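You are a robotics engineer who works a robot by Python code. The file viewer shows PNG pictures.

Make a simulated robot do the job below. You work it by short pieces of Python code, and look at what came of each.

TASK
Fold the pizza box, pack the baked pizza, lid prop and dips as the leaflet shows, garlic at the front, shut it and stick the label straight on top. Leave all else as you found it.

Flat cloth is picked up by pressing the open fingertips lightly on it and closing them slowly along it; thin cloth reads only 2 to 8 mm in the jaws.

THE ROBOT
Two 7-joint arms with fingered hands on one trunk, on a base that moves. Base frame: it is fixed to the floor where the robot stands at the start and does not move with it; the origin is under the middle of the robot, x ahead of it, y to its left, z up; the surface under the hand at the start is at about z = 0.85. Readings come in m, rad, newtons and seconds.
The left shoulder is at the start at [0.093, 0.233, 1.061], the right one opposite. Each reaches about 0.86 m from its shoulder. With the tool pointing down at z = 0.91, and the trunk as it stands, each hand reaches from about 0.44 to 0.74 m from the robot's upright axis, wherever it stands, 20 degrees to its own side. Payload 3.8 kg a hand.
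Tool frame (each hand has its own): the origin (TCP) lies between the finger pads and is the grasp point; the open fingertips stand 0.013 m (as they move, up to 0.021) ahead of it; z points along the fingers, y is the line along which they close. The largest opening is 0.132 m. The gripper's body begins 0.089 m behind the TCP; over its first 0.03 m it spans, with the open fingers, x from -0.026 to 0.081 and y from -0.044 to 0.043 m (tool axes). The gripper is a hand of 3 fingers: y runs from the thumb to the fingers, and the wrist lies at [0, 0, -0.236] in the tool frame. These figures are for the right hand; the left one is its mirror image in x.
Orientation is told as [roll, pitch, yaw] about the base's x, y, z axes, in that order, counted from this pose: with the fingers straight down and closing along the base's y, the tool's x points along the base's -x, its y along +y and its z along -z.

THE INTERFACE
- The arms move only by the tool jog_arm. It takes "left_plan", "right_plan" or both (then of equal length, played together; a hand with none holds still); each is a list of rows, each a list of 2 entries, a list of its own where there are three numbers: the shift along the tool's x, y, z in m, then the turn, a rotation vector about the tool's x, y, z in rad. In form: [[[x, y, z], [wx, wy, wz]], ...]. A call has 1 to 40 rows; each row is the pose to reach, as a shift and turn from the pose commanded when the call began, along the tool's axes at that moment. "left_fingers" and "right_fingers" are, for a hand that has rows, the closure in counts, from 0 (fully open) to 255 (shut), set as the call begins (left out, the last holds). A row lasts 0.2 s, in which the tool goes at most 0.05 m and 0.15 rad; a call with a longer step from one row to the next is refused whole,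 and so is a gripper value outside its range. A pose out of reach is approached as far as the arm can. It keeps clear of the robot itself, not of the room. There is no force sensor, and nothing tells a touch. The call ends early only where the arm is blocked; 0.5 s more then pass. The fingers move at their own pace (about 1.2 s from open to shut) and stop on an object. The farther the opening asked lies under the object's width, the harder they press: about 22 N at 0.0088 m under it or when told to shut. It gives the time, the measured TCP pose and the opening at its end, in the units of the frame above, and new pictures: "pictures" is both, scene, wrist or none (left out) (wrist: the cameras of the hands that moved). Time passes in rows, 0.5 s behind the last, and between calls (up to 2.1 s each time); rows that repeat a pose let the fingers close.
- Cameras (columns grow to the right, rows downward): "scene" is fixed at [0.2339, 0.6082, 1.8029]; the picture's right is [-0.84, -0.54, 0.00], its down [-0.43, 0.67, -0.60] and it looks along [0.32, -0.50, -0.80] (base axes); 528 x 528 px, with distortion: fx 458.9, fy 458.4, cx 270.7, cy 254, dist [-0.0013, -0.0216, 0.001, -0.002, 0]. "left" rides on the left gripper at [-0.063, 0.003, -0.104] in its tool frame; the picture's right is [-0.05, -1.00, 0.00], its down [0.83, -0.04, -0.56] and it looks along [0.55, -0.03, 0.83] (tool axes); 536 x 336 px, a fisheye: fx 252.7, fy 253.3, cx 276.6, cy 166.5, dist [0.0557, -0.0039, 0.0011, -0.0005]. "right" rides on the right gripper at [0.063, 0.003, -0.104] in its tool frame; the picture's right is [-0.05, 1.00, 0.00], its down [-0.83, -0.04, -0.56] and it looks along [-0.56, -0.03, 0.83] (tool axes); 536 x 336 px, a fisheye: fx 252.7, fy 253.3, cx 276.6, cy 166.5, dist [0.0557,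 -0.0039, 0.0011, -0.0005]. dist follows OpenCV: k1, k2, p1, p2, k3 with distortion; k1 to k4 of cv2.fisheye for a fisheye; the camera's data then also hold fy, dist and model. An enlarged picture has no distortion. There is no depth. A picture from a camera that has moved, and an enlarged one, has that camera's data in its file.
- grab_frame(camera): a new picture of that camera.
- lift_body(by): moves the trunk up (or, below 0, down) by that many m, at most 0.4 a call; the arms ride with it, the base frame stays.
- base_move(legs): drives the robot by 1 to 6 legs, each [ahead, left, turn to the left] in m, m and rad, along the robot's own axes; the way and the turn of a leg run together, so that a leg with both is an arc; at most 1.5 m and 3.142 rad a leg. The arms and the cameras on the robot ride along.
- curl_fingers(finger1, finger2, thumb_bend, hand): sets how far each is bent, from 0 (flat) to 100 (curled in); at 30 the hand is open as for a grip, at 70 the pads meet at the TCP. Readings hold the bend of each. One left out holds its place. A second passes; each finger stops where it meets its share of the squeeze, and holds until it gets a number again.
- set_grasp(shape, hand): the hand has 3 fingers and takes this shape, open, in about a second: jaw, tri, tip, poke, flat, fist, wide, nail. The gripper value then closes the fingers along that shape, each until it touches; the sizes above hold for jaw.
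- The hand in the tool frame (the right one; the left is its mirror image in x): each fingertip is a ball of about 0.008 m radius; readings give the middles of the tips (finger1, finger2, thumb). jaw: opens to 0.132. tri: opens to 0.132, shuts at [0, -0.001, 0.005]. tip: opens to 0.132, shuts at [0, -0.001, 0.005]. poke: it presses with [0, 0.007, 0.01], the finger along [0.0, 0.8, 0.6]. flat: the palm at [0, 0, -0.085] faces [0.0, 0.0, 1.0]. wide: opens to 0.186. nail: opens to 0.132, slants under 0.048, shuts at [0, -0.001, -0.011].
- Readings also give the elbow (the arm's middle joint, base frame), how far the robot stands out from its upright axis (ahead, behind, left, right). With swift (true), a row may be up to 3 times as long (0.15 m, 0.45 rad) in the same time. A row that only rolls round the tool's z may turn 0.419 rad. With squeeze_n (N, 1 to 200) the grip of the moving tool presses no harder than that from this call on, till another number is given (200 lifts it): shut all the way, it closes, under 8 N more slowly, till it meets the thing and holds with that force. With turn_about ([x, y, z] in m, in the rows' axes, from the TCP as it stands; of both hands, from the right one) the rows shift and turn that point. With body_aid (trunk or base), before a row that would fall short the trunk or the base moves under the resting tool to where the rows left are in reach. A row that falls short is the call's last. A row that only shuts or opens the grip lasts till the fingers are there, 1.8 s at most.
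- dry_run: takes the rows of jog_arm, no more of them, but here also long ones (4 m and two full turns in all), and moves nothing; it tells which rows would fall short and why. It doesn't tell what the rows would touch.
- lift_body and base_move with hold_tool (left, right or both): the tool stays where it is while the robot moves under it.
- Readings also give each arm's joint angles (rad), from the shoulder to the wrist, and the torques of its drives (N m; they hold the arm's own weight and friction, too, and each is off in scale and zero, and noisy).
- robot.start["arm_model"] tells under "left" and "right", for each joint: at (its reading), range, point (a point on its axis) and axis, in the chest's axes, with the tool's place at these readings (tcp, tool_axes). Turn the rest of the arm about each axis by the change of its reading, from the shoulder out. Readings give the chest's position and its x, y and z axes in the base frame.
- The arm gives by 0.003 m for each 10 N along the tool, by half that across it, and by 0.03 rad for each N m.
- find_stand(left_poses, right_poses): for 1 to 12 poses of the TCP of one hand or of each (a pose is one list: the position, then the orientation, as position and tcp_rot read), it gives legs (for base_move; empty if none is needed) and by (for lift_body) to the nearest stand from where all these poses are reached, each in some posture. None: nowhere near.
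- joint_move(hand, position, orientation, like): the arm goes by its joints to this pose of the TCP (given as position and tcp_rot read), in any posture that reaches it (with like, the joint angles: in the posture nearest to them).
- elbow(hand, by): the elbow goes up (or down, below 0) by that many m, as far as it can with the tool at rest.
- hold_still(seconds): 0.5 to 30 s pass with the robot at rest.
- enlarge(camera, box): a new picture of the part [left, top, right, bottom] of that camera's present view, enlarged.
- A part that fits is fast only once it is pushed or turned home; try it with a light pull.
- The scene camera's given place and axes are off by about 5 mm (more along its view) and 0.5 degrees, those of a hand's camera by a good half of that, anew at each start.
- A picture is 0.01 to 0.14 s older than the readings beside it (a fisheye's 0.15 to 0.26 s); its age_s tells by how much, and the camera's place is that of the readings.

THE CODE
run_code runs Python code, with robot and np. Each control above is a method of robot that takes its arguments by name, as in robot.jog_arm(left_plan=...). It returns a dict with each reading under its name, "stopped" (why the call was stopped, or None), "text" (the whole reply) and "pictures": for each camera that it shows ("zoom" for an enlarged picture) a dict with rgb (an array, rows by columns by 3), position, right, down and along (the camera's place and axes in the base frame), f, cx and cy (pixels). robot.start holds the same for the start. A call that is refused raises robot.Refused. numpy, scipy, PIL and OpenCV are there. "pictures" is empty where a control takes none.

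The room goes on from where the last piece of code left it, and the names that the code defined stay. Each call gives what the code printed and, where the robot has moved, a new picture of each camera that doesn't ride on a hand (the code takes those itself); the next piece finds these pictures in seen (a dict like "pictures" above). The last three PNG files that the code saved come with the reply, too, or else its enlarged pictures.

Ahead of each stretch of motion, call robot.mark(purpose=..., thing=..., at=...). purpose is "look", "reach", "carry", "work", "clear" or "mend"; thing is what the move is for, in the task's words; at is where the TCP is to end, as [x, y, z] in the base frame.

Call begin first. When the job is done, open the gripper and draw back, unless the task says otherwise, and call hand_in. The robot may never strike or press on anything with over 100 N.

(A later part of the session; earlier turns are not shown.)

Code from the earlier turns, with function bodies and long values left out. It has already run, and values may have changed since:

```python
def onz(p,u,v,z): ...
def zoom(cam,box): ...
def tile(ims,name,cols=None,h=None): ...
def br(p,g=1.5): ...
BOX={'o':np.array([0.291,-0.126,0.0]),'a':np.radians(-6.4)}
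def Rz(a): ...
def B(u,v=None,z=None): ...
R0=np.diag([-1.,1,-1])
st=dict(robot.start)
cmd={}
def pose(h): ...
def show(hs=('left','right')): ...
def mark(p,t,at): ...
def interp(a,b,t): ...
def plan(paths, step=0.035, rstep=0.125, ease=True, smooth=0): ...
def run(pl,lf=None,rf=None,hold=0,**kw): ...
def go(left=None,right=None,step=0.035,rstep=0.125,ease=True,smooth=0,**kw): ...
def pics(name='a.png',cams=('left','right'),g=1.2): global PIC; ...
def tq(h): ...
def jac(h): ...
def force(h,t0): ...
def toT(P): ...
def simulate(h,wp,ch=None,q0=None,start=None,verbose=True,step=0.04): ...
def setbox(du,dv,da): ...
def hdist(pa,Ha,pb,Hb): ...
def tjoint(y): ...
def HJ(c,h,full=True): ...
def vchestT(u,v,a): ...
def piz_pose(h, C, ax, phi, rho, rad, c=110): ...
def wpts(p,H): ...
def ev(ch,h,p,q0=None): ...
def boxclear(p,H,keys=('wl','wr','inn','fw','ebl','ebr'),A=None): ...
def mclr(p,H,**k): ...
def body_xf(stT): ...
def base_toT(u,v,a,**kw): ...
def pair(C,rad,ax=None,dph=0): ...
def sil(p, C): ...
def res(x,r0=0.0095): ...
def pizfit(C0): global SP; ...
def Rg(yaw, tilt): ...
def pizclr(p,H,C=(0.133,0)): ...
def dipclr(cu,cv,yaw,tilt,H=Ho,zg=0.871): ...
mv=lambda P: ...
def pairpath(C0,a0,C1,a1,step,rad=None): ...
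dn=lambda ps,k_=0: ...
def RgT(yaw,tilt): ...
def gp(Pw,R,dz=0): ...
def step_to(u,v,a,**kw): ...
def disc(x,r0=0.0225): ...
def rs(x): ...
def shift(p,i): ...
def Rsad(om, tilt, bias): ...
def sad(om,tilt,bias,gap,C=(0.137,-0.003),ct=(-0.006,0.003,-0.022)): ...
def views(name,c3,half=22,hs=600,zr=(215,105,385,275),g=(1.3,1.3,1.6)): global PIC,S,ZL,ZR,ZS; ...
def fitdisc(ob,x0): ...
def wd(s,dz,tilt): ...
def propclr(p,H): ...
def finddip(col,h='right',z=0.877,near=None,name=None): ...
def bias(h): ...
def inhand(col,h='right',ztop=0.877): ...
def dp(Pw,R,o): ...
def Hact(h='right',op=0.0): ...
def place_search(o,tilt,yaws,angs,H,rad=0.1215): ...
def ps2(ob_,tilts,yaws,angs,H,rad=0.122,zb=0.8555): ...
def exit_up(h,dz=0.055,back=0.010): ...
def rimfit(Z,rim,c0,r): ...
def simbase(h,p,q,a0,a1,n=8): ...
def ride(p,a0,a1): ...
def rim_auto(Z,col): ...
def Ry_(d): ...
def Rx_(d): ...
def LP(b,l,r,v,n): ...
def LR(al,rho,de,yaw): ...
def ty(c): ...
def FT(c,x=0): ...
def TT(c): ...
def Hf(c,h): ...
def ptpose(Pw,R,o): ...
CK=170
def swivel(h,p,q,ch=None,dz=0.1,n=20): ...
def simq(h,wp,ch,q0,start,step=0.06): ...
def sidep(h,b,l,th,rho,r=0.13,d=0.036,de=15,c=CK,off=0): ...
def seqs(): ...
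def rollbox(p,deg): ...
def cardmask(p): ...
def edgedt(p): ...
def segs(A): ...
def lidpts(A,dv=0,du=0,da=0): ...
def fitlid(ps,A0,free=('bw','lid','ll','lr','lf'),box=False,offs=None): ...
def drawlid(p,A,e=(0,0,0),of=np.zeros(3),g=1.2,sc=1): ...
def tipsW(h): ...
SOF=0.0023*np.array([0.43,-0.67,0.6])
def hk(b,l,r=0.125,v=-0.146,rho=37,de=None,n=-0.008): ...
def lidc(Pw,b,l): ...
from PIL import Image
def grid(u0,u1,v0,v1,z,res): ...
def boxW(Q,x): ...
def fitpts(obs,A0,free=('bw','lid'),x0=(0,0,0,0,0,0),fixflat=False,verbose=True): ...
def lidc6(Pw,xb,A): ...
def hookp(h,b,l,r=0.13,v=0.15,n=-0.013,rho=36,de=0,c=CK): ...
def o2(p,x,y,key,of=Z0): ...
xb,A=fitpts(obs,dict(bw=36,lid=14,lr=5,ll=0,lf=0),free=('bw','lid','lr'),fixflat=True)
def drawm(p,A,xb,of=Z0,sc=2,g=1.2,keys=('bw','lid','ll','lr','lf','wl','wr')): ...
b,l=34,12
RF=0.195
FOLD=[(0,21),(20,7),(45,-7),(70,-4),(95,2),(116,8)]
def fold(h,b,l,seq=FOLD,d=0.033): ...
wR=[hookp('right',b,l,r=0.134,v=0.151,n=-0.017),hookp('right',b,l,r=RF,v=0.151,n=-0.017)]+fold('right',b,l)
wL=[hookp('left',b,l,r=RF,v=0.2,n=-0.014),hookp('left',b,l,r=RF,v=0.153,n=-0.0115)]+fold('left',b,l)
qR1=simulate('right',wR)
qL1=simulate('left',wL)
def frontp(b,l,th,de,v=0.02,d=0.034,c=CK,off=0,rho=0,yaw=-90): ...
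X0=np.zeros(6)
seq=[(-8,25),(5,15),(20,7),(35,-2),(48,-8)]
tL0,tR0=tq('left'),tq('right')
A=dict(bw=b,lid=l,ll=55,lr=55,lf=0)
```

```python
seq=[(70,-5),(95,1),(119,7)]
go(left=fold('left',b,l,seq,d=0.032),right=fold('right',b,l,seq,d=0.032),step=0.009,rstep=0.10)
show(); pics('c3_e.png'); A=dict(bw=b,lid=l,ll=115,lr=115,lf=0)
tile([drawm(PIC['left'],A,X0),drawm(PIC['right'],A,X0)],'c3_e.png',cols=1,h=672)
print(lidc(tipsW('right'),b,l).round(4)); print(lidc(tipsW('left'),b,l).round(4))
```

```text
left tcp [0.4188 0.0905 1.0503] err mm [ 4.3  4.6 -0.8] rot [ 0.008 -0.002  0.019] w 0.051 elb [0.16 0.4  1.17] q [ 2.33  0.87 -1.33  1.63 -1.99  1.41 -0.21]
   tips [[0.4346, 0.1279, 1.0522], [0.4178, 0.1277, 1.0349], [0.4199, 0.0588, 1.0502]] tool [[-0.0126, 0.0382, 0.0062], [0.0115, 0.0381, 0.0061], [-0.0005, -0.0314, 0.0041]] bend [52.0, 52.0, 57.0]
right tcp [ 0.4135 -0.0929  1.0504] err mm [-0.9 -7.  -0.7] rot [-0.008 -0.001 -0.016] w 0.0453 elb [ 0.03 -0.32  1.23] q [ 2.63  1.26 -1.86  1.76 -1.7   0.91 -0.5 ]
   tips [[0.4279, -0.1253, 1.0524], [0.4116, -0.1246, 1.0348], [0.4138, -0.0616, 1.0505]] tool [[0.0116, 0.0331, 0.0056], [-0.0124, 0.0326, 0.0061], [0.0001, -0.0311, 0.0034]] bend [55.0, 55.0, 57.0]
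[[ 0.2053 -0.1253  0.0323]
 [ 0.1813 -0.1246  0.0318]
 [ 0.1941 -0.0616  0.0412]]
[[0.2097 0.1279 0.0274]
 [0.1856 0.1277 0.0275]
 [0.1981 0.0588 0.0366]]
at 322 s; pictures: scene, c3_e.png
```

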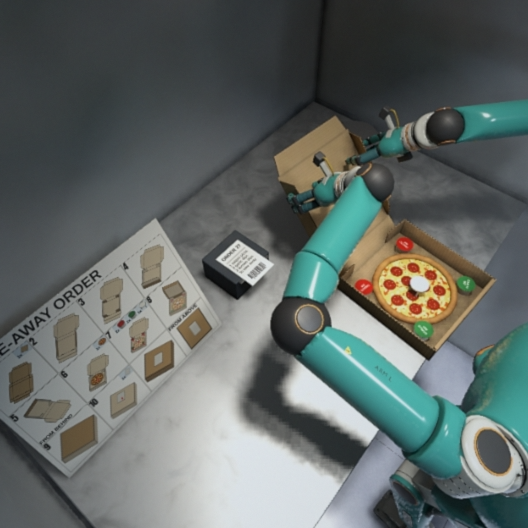

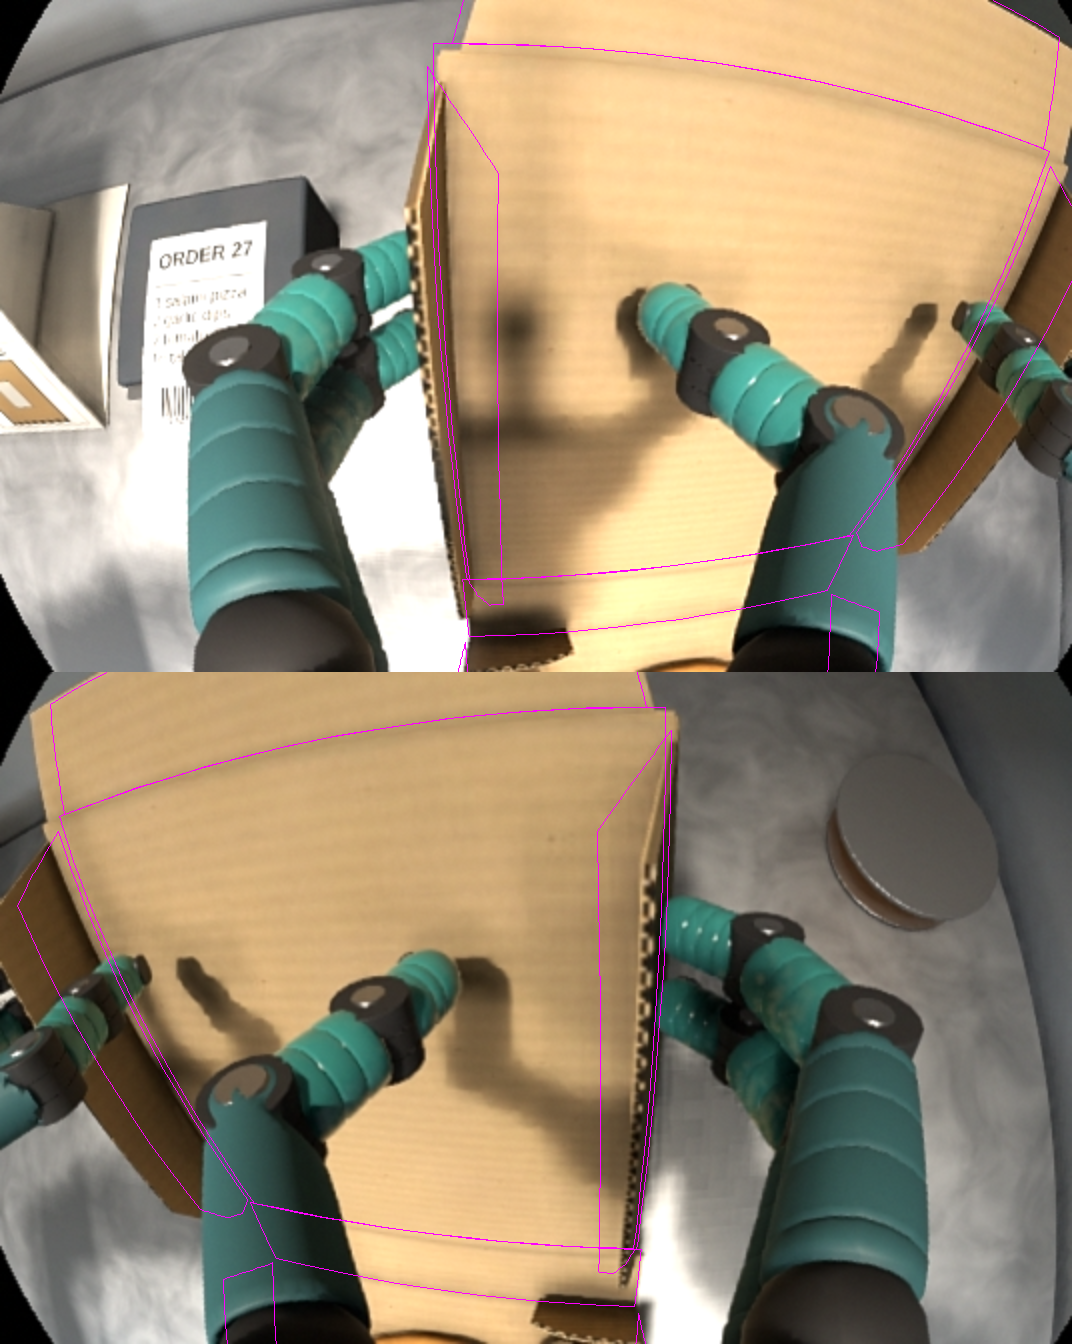

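```python
print(force('left',tL0),force('right',tR0)); print((tq('left')-tL0).round(2),(tq('right')-tR0).round(2))
for h in('left','right'):
    J=jac(h)[:3]; print(h,(J.T@(Rz(BOX['a'])@[0,1,0])).round(3))
L_,R_=PIC['left'],PIC['right']
obs=[o2(L_,411,209,('ll',4)),o2(L_,463,614,('ll',3)),o2(L_,439,51,('lid',2)),o2(L_,1066,165,('lid',1)),o2(L_,922,550,('lr',3)),
     o2(R_,650,864-672,('lr',4)),o2(R_,626,1283-672,('lr',3)),o2(R_,676,712-672,('lid',1)),o2(R_,31,713-672,('lf',2)),o2(R_,44,823-672,('lid',2)),o2(R_,172,1211-672,('ll',3))]
xb,A=fitpts(obs,dict(bw=34,lid=12,lr=100,ll=100,lf=0),free=('bw','lid','lr','ll'),fixflat=True)
print(lidc6(tipsW('right'),xb,A)[0].round(4)); print(lidc6(tipsW('left'),xb,A)[0].round(4))
```

```text
[-0.3 10.6 -0.9] [-11.9 -16.8   3.8]
[ 2.49 -6.96  2.07  1.4   0.12 -2.17 -0.01] [  0.78 -11.51   4.27   0.84   0.38  -3.07  -0.08]
left [-0.149  0.515 -0.191 -0.195 -0.05   0.23  -0.   ]
right [ 0.156 -0.478  0.297  0.279  0.091 -0.205  0.   ]
du,dv,yaw,pitch,roll,dz [-1.  -0.2 -0.2  0.  -0.   0. ] {'bw': 32.0, 'lid': 16.3, 'lr': 101.3, 'll': 90.7, 'lf': 0}
[1.2 1.4 1.1 1.4 2.5 2.  1.  0.4 1.9 0.9 3.5]
[[ 0.2078 -0.1236  0.0249]
 [ 0.1838 -0.123   0.0253]
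 [ 0.1969 -0.06    0.0344]]
[[0.2115 0.1296 0.0204]
 [0.1875 0.1293 0.0215]
 [0.2005 0.0605 0.0299]]
at 322 s; pictures: none, as the robot has not moved
```

```python
def about(p,c,Rr): return (c+Rr@(p[0]-c),Rr@p[1])
def lidrot(b,l,deg): 
    Rl_=Rz(BOX['a'])@Ry_(-(b+l)); return Rl_@Rx_(deg)@Rl_.T
nw={}
for h,s in(('left',1),('right',-1)):
    P,R=cmd[h]; c=P+R@FT(CK); p=about(cmd[h],c,lidrot(b,l,s*3)); nw[h]=(p[0]+Rz(BOX['a'])@[0,-s*0.009,0],p[1])
print(hdist(nw['left'],Hf(CK,'left'),nw['right'],Hf(CK,'right')))
go(left=[nw['left']],right=[nw['right']],step=0.005,squeeze_n=200)
show(); pics('c3_f.png'); print((tq('left')-tL0).round(2),(tq('right')-tR0).round(2))
```

```text
(np.float64(0.0338), array([ 0.   , -0.052, -0.045]), array([ 0.   , -0.052, -0.045]))
left tcp [0.4173 0.0746 1.0482] err mm [ 1.7 -1.8 -1.9] rot [0.002 0.002 0.008] w 0.0427 elb [0.17 0.38 1.17] q [ 2.35  0.8  -1.35  1.57 -2.    1.44 -0.2 ]
   tips [[0.43, 0.1012, 1.0526], [0.4137, 0.1019, 1.0347], [0.4192, 0.043, 1.0472]] tool [[-0.0121, 0.0269, 0.0044], [0.0121, 0.0277, 0.0051], [-0.0005, -0.0314, 0.0041]] bend [58.0, 58.0, 56.0]
right tcp [ 0.4129 -0.077   1.0493] err mm [-2.6 -0.5 -0.8] rot [ 0.002  0.    -0.   ] w 0.042 elb [ 0.04 -0.31  1.23] q [ 2.64  1.2  -1.86  1.76 -1.73  0.96 -0.44]
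   tips [[0.4259, -0.1047, 1.0532], [0.4094, -0.1042, 1.0359], [0.4139, -0.0457, 1.0486]] tool [[0.0119, 0.0281, 0.0046], [-0.012, 0.0277, 0.0048], [0.0001, -0.0311, 0.0034]] bend [58.0, 58.0, 57.0]
[ 0.7  -0.15 -0.28 -0.44 -0.37  0.37 -0.08] [-0.74 -3.82 -1.37 -1.41 -0.93  0.8   0.01]
at 324 s; pictures: scene, c3_f.png
```

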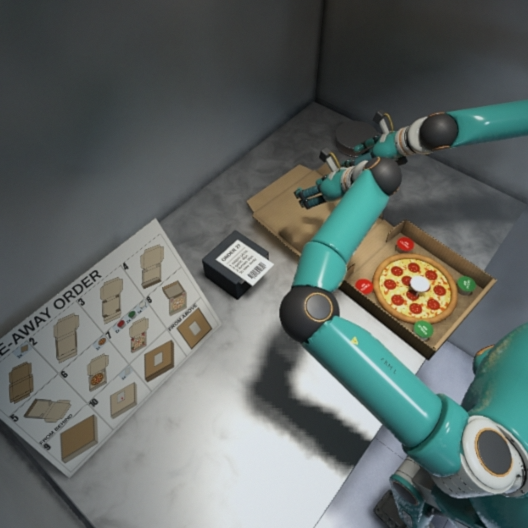

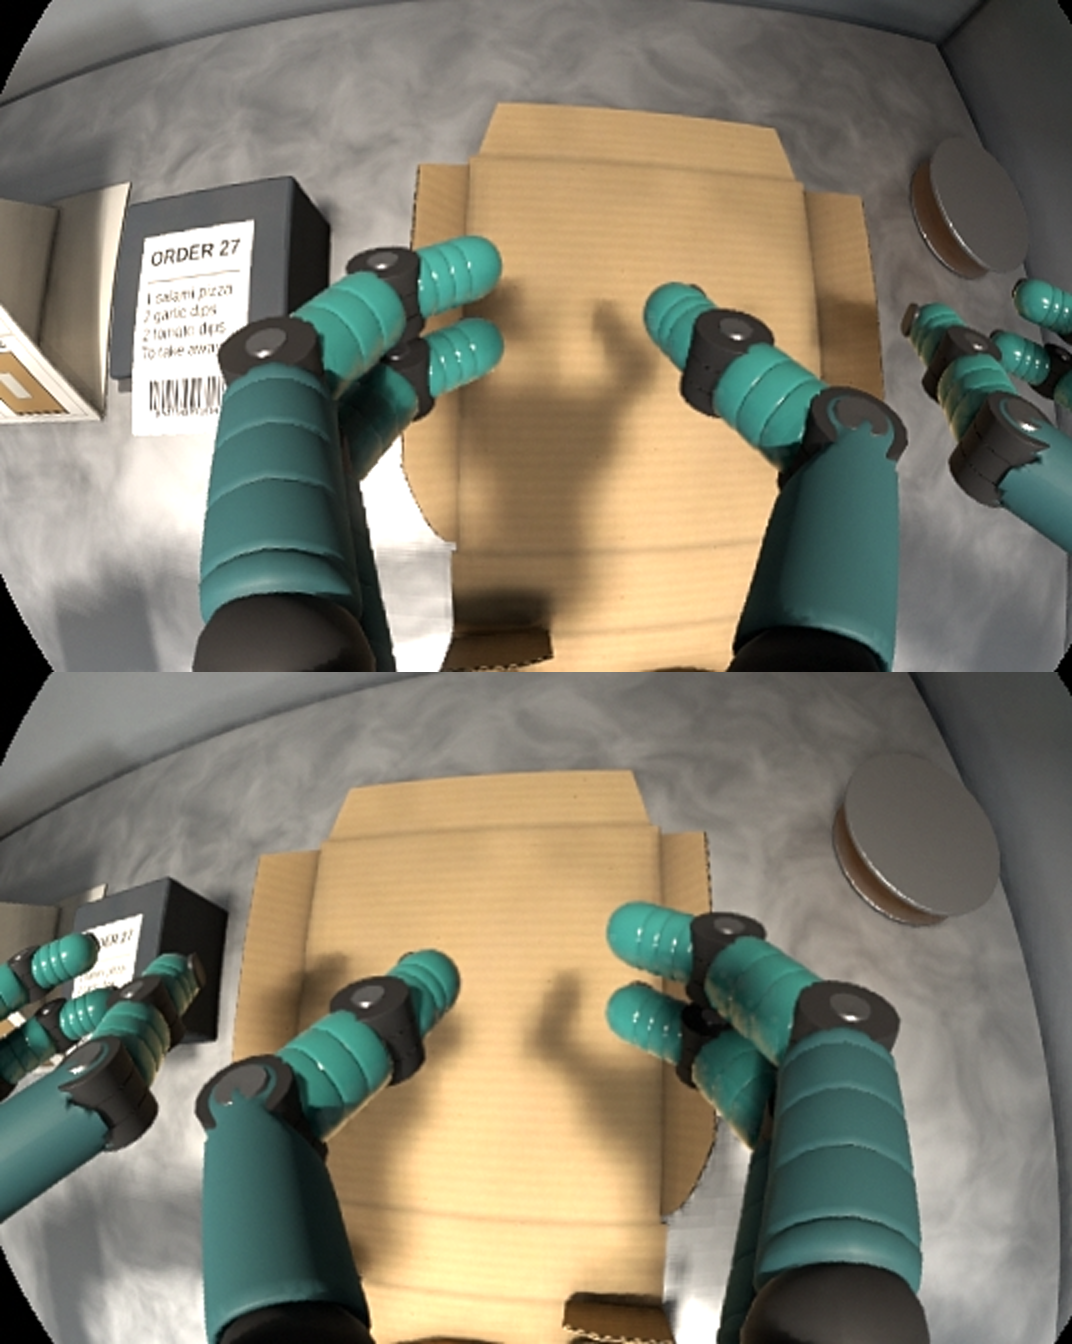

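```python
L_,R_=PIC['left'],PIC['right']; ZS=zoom('scene',[230,120,510,400])
obs=[o2(L_,419,165,('ll',4)),o2(L_,402,455,('ll',3)),o2(L_,498,103,('lf',2)),o2(L_,775,128,('lf',1)),o2(L_,861,196,('lr',4)),o2(L_,453,550,('bw',2)),o2(L_,470,156,('lid',2)),o2(L_,803,183,('lid',1)),
     o2(R_,707,832-672,('lr',4)),o2(R_,259,855-672,('ll',4)),o2(R_,350,788-672,('lf',2)),o2(R_,633,770-672,('lf',1)),o2(R_,660,825-672,('lid',1)),o2(R_,321,842-672,('lid',2)),o2(R_,666,1225-672,('bw',1))]
xb,A=fitpts(obs,dict(bw=10,lid=0,lr=55,ll=55,lf=0),free=('bw','lid','lr','ll'),fixflat=True)
tile([drawm(L_,A,xb),drawm(R_,A,xb)],'c3_g.png',cols=1,h=672)
Image.fromarray(drawm(ZS,A,xb,SOF,g=1.4)).save('c3_h.png')
```

```text
du,dv,yaw,pitch,roll,dz [ 0.2  1.2 -0.8  0.   0.   0. ] {'bw': 2.8, 'lid': 1.0, 'lr': 60.4, 'll': 55.3, 'lf': 0}
[3.  6.6 3.  1.9 2.1 1.3 1.  1.2 0.8 1.7 1.3 1.1 2.5 2.6 0.8]
at 324 s; pictures: c3_g.png, c3_h.png
```

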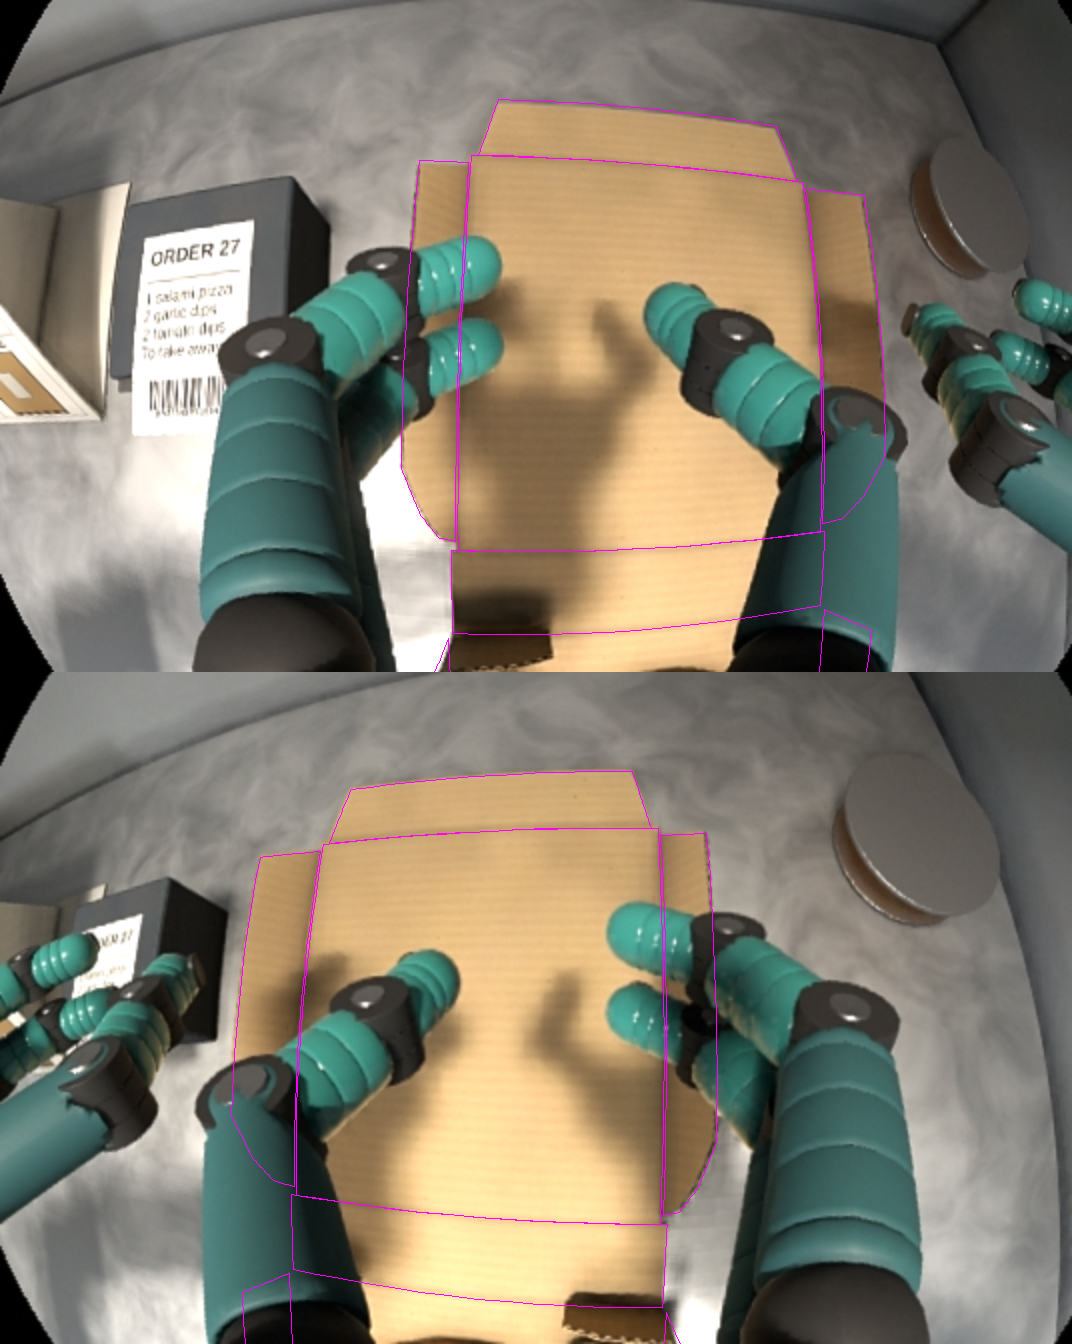

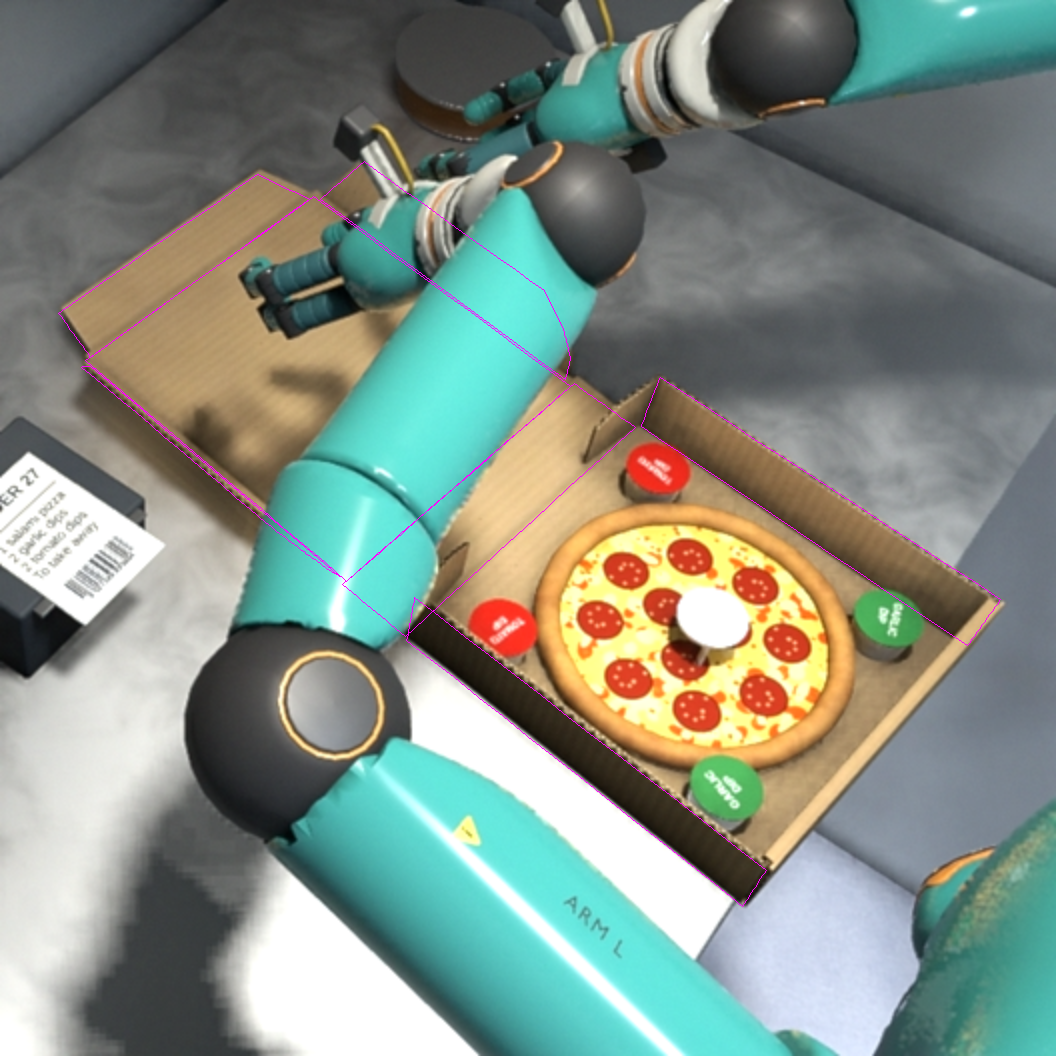

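```python
setbox(xb[0]*1e-3,xb[1]*1e-3,np.radians(xb[2]*0.7))
def z2(p,x,y,z): return toT(np.ravel(onz(p,x/2-0.25,y/2-0.25,z))).round(3)
print('L top',z2(L_,293,178,0.926),z2(L_,124,205,0.926),'bottom',z2(L_,330,222,0.85),'R',z2(R_,168,207,0.926),z2(R_,227,240,0.85),z2(R_,215,370,0.85))
print('label',z2(L_,146,237,0.929),z2(L_,254,221,0.929),z2(L_,133,436,0.929))
def prclr(p,H):
    Q=toT(wpts(p,H)); lo=np.array([0.268,0.208,0.8]); hi=np.array([0.405,0.335,0.93]); d=np.linalg.norm(np.maximum(np.maximum(lo-Q,Q-hi),0),axis=1)-H[:,3]
    lo=np.array([0.243,0.236,0.92]); d2=np.linalg.norm(np.maximum(np.maximum(lo-Q,Q-hi),0),axis=1)-H[:,3]; return round(float(min(d.min(),d2.min())),4)
PO=np.array([0,-0.0005,0.0045])
def pinp(h,b,l,th,rho,de,r=0.19,d=0.031,up=0):
    s=1 if h=='left' else -1; t=np.radians(th); R=LR(b+l,-s*rho,de,0 if h=='left' else 180)
    P,R=ptpose(LP(b,l,r,s*(0.122+d*np.cos(t)),d*np.sin(t)),R,PO); return (P-R[:,2]*up,R)
for r_ in (0.19,0.17):
  for rho in (10,15,20,30):
    for de in (-25,-35):
        p=pinp('left',2.8,1,55,rho,de,r=r_); pr=pinp('right',2.8,1,60,rho,de,r=r_)
        print(r_,rho,de,prclr(p,Hf(205,'left')),prclr(pinp('left',2.8,1,55,rho,de,r=r_,up=0.03),Hf(205,'left')),ev(None,'left',p,st['left_joint angles'])['q'][3].round(2),ev(None,'right',pr,st['right_joint angles'])['q'][3].round(2))
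```

```text
box T [-0.1601  0.0558  0.    ] angle rel table -0.104
L top [0.384 0.215 0.926] [0.387 0.336 0.926] bottom [0.391 0.218 0.85 ] R [0.387 0.214 0.926] [0.392 0.22  0.85 ] [0.283 0.221 0.85 ]
label [0.36  0.31  0.929] [0.359 0.235 0.929] [0.246 0.309 0.929]
0.19 10 -25 0.0021 0.0062 1.14 1.09
0.19 10 -35 0.0016 0.0017 1.36 1.33
0.19 15 -25 -0.0017 0.0005 1.18 1.08
0.19 15 -35 -0.0024 -0.0045 1.38 1.32
0.19 20 -25 -0.0069 -0.0056 1.2 1.06
0.19 20 -35 -0.0077 -0.0108 1.41 1.31
0.19 30 -25 -0.0115 -0.011 1.24 1.01
0.19 30 -35 -0.0117 -0.0112 1.44 1.27
0.17 10 -25 -0.0002 0.0037 1.27 1.23
0.17 10 -35 -0.0007 -0.0007 1.46 1.44
0.17 15 -25 -0.0038 -0.002 1.3 1.21
0.17 15 -35 -0.0045 -0.0067 1.49 1.43
0.17 20 -25 -0.0093 -0.0073 1.33 1.2
0.17 20 -35 -0.0101 -0.011 1.51 1.42
0.17 30 -25 -0.0115 -0.011 1.36 1.16
0.17 30 -35 -0.0117 -0.0112 1.54 1.39
at 324 s; pictures: none, as the robot has not moved
```

```python
def shiftp(p,du,dv=0): return (p[0]+Rz(BOX['a'])@[du,dv,0],p[1])
RWl=Rz(BOX['a'])@Rx_(-5)@Ry_(-18)@R0
pwl=ptpose(B(0.15,0.128,0.891),RWl,PO)
DU=0.04
def raise_seq(r_=0.2,bf=47,lf_=33,def_=22):
    out=[]
    for (b_,l_,de,f) in ((10,4,-28,0.25),(21,9,-18,0.55),(30,16,-6,0.85),(38,24,7,1),(bf,lf_,def_,1)):
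        out.append((shiftp(pinp('right',b_,l_,62,28,de,r=r_),DU*f),shiftp(pwl,DU*f)))
    return [a for a,_ in out],[a for _,a in out]
p0=pinp('right',2.8,1,60,29,-33,r=0.2); pre0=pinp('right',2.8,1,60,29,-33,r=0.2,up=0.04)
for bf,lf_,de in ((45,31,22),(47,33,25),(49,36,30),(47,33,40)):
    wR,wL=raise_seq(0.2,bf,lf_,de)
    fs=[shiftp(frontp(bf,lf_,th,de_,v=0.02,off=of,d=d_),DU) for th,de_,of,d_ in ((0,40,0.004,0.065),(0,21,0,0.034),(45,-7,0,0.034),(116,0,0,0.034))]
    print(bf,lf_,de,simq('right',[pre0,p0]+wR,None,st['right_joint angles'],cmd['right'])[1],simq('left',[(pwl[0]+[0,0,0.05],RWl),pwl]+wL+[(wL[-1][0]+[0,0,0.08],RWl)]+fs,None,st['left_joint angles'],cmd['left'])[1],[hdist(a,Hf(CK,'left'),wR[-1],Hf(250,'right'))[0] for a in fs])
```

```text
45 31 22 (-0.347, 0.0, 0.47, 1.16) (0.283, 0.0, 0.15, 0.74) [np.float64(0.0904), np.float64(0.0731), np.float64(0.0528), np.float64(0.0635)]
47 33 25 (-0.351, 0.0, 0.47, 1.16) (0.312, 0.0, 0.15, 0.99) [np.float64(0.0873), np.float64(0.071), np.float64(0.0524), np.float64(0.0637)]
49 36 30 (-0.355, 0.0, 0.47, 1.16) (0.335, 0.0, 0.15, 1.22) [np.float64(0.0831), np.float64(0.067), np.float64(0.052), np.float64(0.0639)]
47 33 40 (-0.337, 0.0, 0.47, 1.16) (0.312, 0.0, 0.15, 0.99) [np.float64(0.0777), np.float64(0.06), np.float64(0.0519), np.float64(0.0645)]
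at 324 s; pictures: none, as the robot has not moved
```

```python
pre0=pinp('right',2.8,1,60,29,-33,r=0.2,up=0.028); pwu=(pwl[0]+[0,0,0.04],RWl)
mark('mend','lid',p0[0])
wR=[(B(0.47,-0.15,0.975),interp(cmd['right'],pre0,0.75)[1]),pre0]; wL=[(B(0.2,0.125,0.99),interp(cmd['left'],pwu,0.8)[1]),pwu]
pl=plan({'left':wL,'right':wR},[0.04,0.03],0.13,True,0.7)
print(min(boxclear(a,Hf(205,'left'),keys=('wl','ebl'))[k] for a in pl['left'] for k in('wl','ebl')))
run(pl,lf=205,rf=200); show(); pics('c3_i.png'); A=dict(bw=2.8,lid=1,lr=60,ll=55,lf=0)
tile([drawm(PIC['left'],A,X0),drawm(PIC['right'],A,X0)],'c3_i.png',cols=1,h=672)
```

```text
0.018
left tcp [0.1491 0.1277 0.9353] err mm [ 0.5 -1.2  0.1] rot [0.004 0.002 0.003] w 0.0258 elb [0.15 0.44 1.16] q [ 2.27  0.98 -1.24  2.32 -1.52  1.57  0.37]
   tips [[0.1617, 0.1489, 0.9319], [0.1395, 0.1479, 0.9255], [0.1507, 0.1051, 0.9331]] tool [[-0.0115, 0.0214, 0.0054], [0.0116, 0.021, 0.0047], [-0.0002, -0.0223, 0.0044]] bend [62.0, 62.0, 62.0]
right tcp [ 0.492  -0.1501  0.9156] err mm [-4.5  1.1 -1. ] rot [ 0.001  0.003 -0.005] w 0.0296 elb [ 0.07 -0.34  1.12] q [ 2.1   1.22 -1.63  1.29 -1.1   0.64 -1.12]
   tips [[0.5052, -0.171, 0.9078], [0.4851, -0.1639, 0.8955], [0.4936, -0.1291, 0.9238]] tool [[0.0121, 0.0224, 0.0048], [-0.0125, 0.0216, 0.0043], [-0.0001, -0.0223, 0.0037]] bend [61.0, 62.0, 61.0]
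at 327 s; pictures: scene, c3_i.png
```

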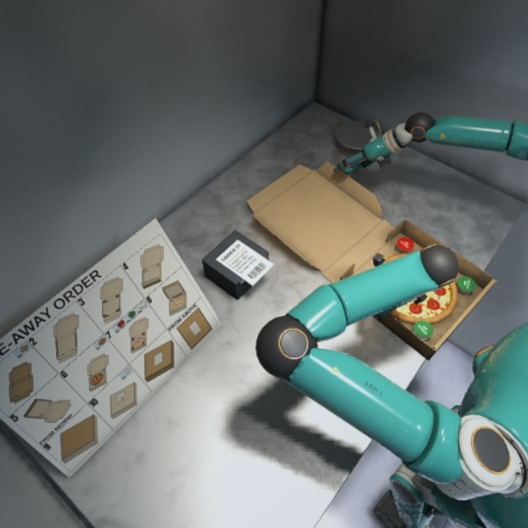

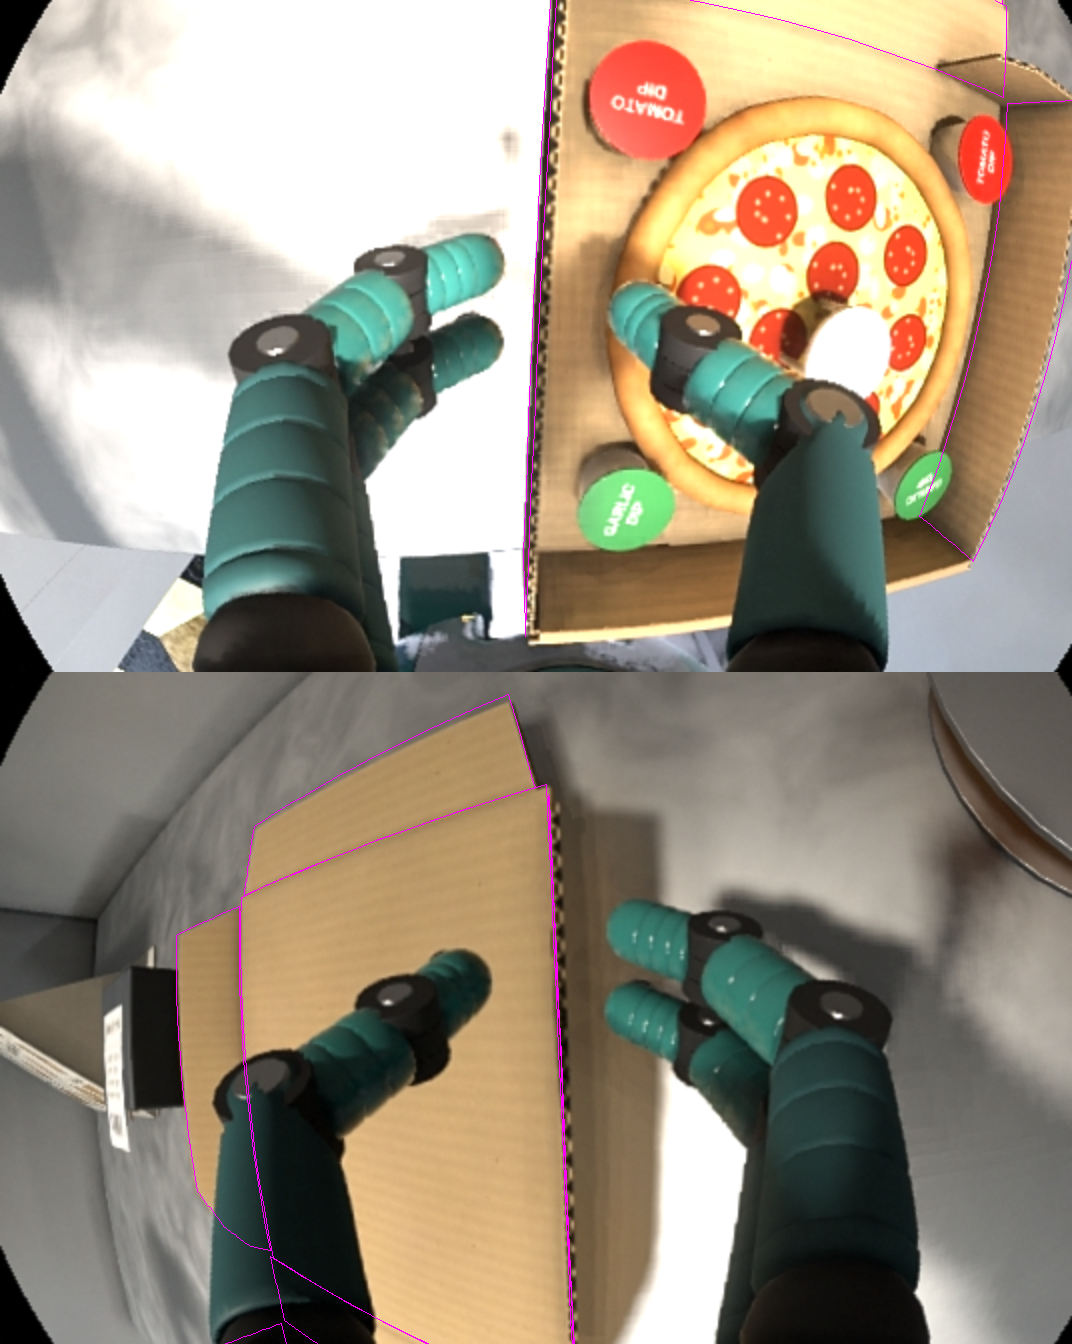

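```python
p0=pinp('right',2.8,1,61,29,-33,r=0.203,d=0.030)
go(left=[pwl],right=[p0],step=0.018)
go(left=[cmd['left']],right=[cmd['right']],lf=255,rf=255,squeeze_n=12)
show(); print(lidc(tipsW('right'),2.8,1).round(4)); pics('c3_j.png',('right',))
```

```text
left tcp [0.1492 0.1278 0.8951] err mm [ 0.6 -1.1 -0.1] rot [0.003 0.    0.006] w 0.0 elb [0.16 0.43 1.13] q [ 2.19  0.95 -1.3   2.36 -1.64  1.53  0.42]
   tips [[0.1626, 0.1348, 0.8923], [0.1396, 0.1352, 0.8861], [0.1507, 0.1198, 0.8922]] tool [[-0.0121, 0.0072, 0.0062], [0.0117, 0.0082, 0.005], [-0.0003, -0.0077, 0.0038]] bend [70.0, 70.0, 70.0]
right tcp [ 0.5139 -0.1395  0.8944] err mm [-2.2 -0.6 -2.3] rot [ 0.     0.002 -0.003] w 0.0006 elb [ 0.09 -0.32  1.1 ] q [ 2.07  1.12 -1.64  1.17 -1.05  0.62 -1.18]
   tips [[0.527, -0.1478, 0.8934], [0.5076, -0.1402, 0.8805], [0.516, -0.1313, 0.8959]] tool [[0.0123, 0.0082, 0.0051], [-0.0122, 0.0072, 0.0057], [0.0004, -0.0078, 0.0035]] bend [70.0, 70.0, 71.0]
[[ 0.2112 -0.1478  0.0253]
 [ 0.191  -0.1402  0.0137]
 [ 0.2004 -0.1313  0.0285]]
at 330 s; pictures: scene, c3_j.png
```

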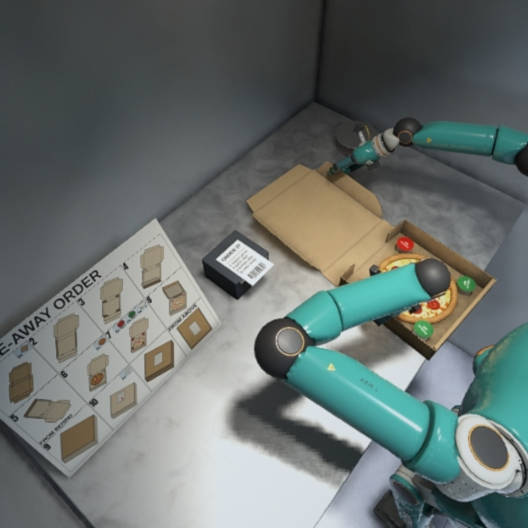

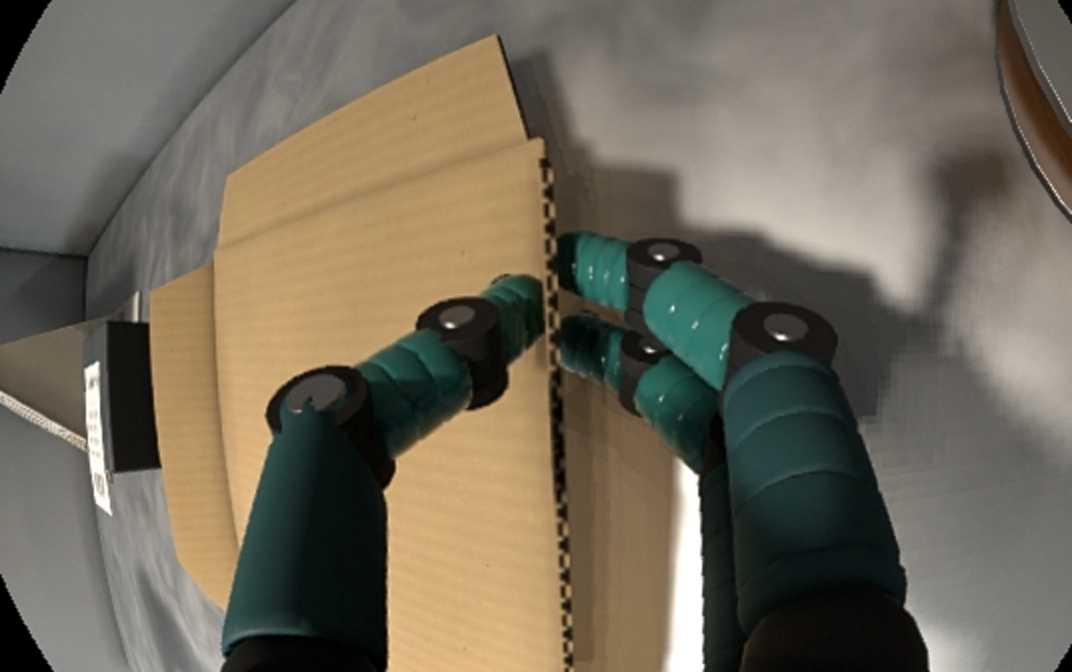

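```python
wR=[];wL=[]
for (b_,l_,de,f) in ((10,4,-27,0.25),(21,9,-15,0.55),(30,16,-1,0.85),(38,24,14,1),(47,33,32,1)):
    wR.append(shiftp(pinp('right',b_,l_,61,29,de,r=0.203,d=0.030),DU*f)); wL.append(shiftp(pwl,DU*f))
mark('work','lid',wR[-1][0])
go(left=wL,right=wR,step=0.025,rstep=0.12,smooth=0.5)
setbox(DU,0,0); show(); pics('c3_k.png'); A=dict(bw=47,lid=33,lr=61,ll=55,lf=0)
tile([drawm(PIC['left'],A,X0),drawm(PIC['right'],A,X0)],'c3_k.png',cols=1,h=672)
ZS=zoom('scene',[250,70,520,340]); Image.fromarray(drawm(ZS,A,X0,SOF,g=1.4)).save('c3_l.png')
```

```text
box T [-0.1204  0.0516  0.    ] angle rel table -0.104
left tcp [0.1491 0.1294 0.8939] err mm [ 0.5  0.5 -1.3] rot [0.004 0.003 0.007] w 0.0 elb [0.12 0.44 1.13] q [ 2.16  0.98 -1.31  2.25 -1.66  1.52  0.27]
   tips [[0.1625, 0.1365, 0.8911], [0.1394, 0.1368, 0.8849], [0.1509, 0.1227, 0.8907]] tool [[-0.0121, 0.0072, 0.0062], [0.0117, 0.0082, 0.005], [-0.0005, -0.0064, 0.0041]] bend [70.0, 70.0, 70.0]
right tcp [ 0.3054 -0.1377  1.0998] err mm [-1.9  1.1  0.7] rot [ 0.     0.    -0.002] w 0.0 elb [-0.08 -0.4   1.18] q [ 2.46  1.61 -1.53  1.84 -1.28  0.92 -1.28]
   tips [[0.32, -0.1397, 1.1051], [0.306, -0.1455, 1.0858], [0.3035, -0.1307, 1.0981]] tool [[0.0123, 0.0082, 0.0051], [-0.0122, 0.0083, 0.0063], [-0.0006, -0.0069, 0.0028]] bend [70.0, 70.0, 71.0]
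at 333 s; pictures: scene, c3_k.png, c3_l.png
```

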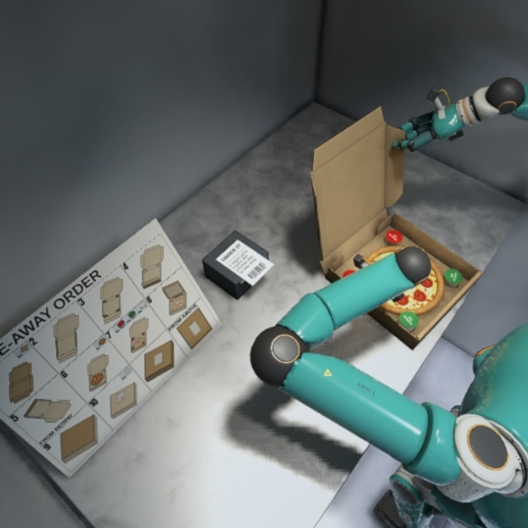

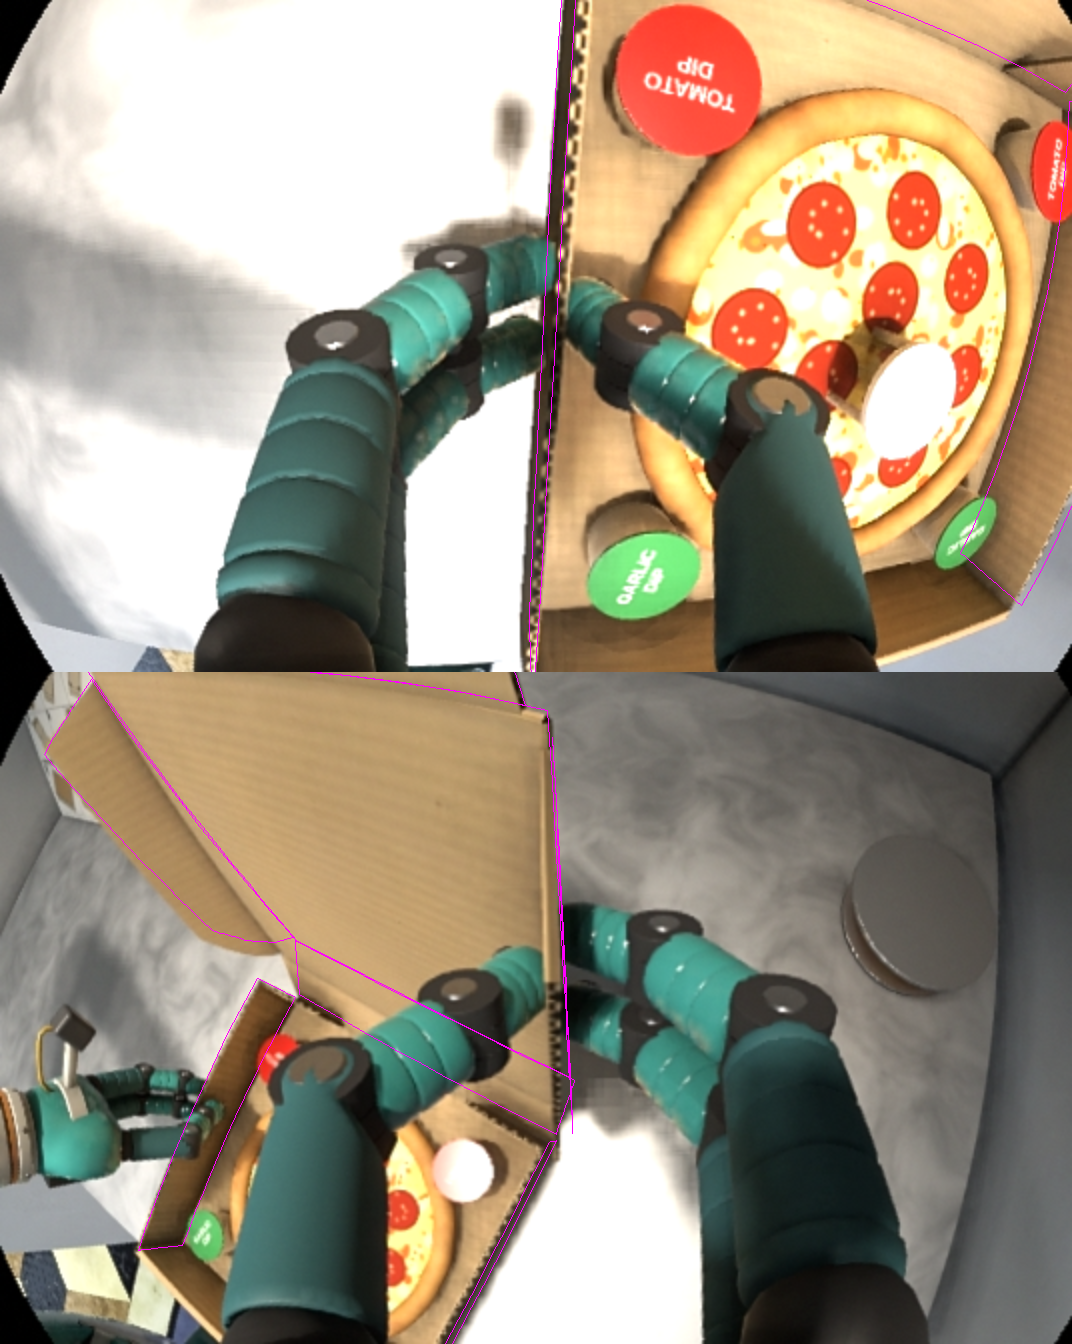

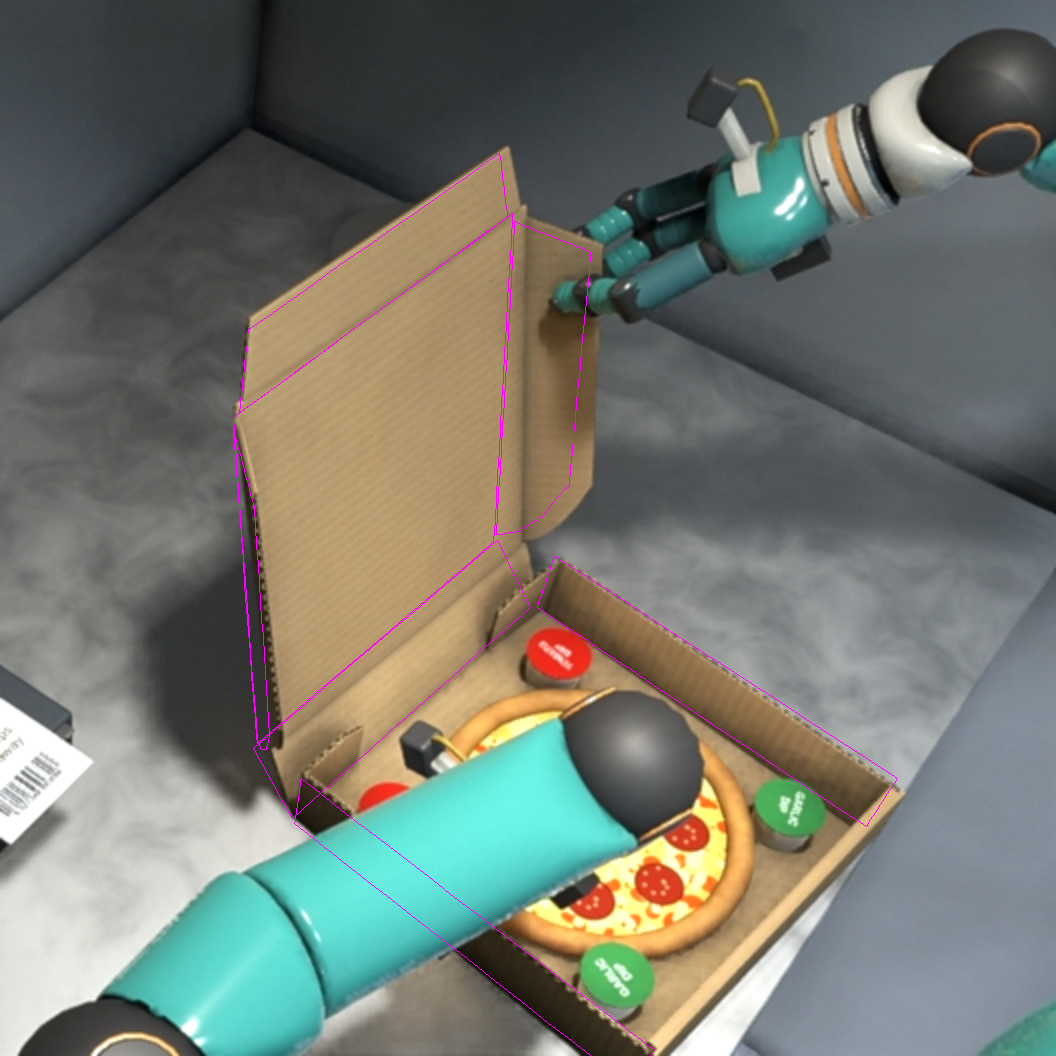

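```python
L_,R_=PIC['left'],PIC['right']
obs=[o2(ZS,*a,k_,SOF) for a,k_ in (((248,319),('lf',2)),((508,147),('lf',1)),((524,207),('lid',1)),((235,407),('lid',2)),((601,244),('lr',4)),((592,486),('lr',3)),((255,493),('ll',4)),((527,543),('bw',1)),((272,750),('bw',2)),((559,562),('wr',2)),((306,770),('wl',2)),((902,793),((0,-0.129,0.906),0)))]
obs+=[o2(R_,a[0],a[1]-672,k_) for a,k_ in (((45,751),('ll',4)),((97,678),('lid',2)),((547,715),('lid',1)),((550,985),('lr',4)),((263,982),('wl',2)),((139,1252),('wl',3)),((281,955),('bw',2)))]
xb,A=fitpts(obs,dict(bw=55,lid=25,lr=60,ll=55,lf=0),free=('bw','lid','lr','ll'))
xb,A=fitpts(obs,dict(bw=55,lid=25,lr=60,ll=55,lf=0),free=('bw','lid','lr','ll'),fixflat=True)
print(lidc6(tipsW('right'),xb,A)[0].round(4))
Zr=zoom('right',[215,90,345,220]); Zs2=zoom('scene',[370,105,430,165]); tile([drawm(Zr,A,xb,sc=1,g=1.8),br(Zs2,1.6)],'c3_m.png',h=536)
```

```text
du,dv,yaw,pitch,roll,dz [-3.1  1.6 -1.2  0.1 -0.2 -3.9] {'bw': 64.0, 'lid': 12.2, 'lr': 63.5, 'll': 54.6, 'lf': 0}
[0.3 2.  1.3 1.  1.9 1.4 1.3 1.6 2.  3.4 5.8 2.5 3.3 9.7 2.3 1.3 0.7 4.
 4.1]
du,dv,yaw,pitch,roll,dz [-5.1  2.5 -1.1 -0.2 -0.  -0. ] {'bw': 61.4, 'lid': 15.4, 'lr': 63.3, 'll': 53.8, 'lf': 0}
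[ 1.   1.9  0.8  0.9  1.5  0.4  0.7  2.5  1.   4.4  5.7  5.   5.8 11.9
  1.7  0.8  4.5  3.6  3.2]
[[ 0.2093 -0.1362  0.0105]
 [ 0.1874 -0.1423  0.0195]
 [ 0.1987 -0.1275  0.025 ]]
at 333 s; pictures: c3_m.png
```

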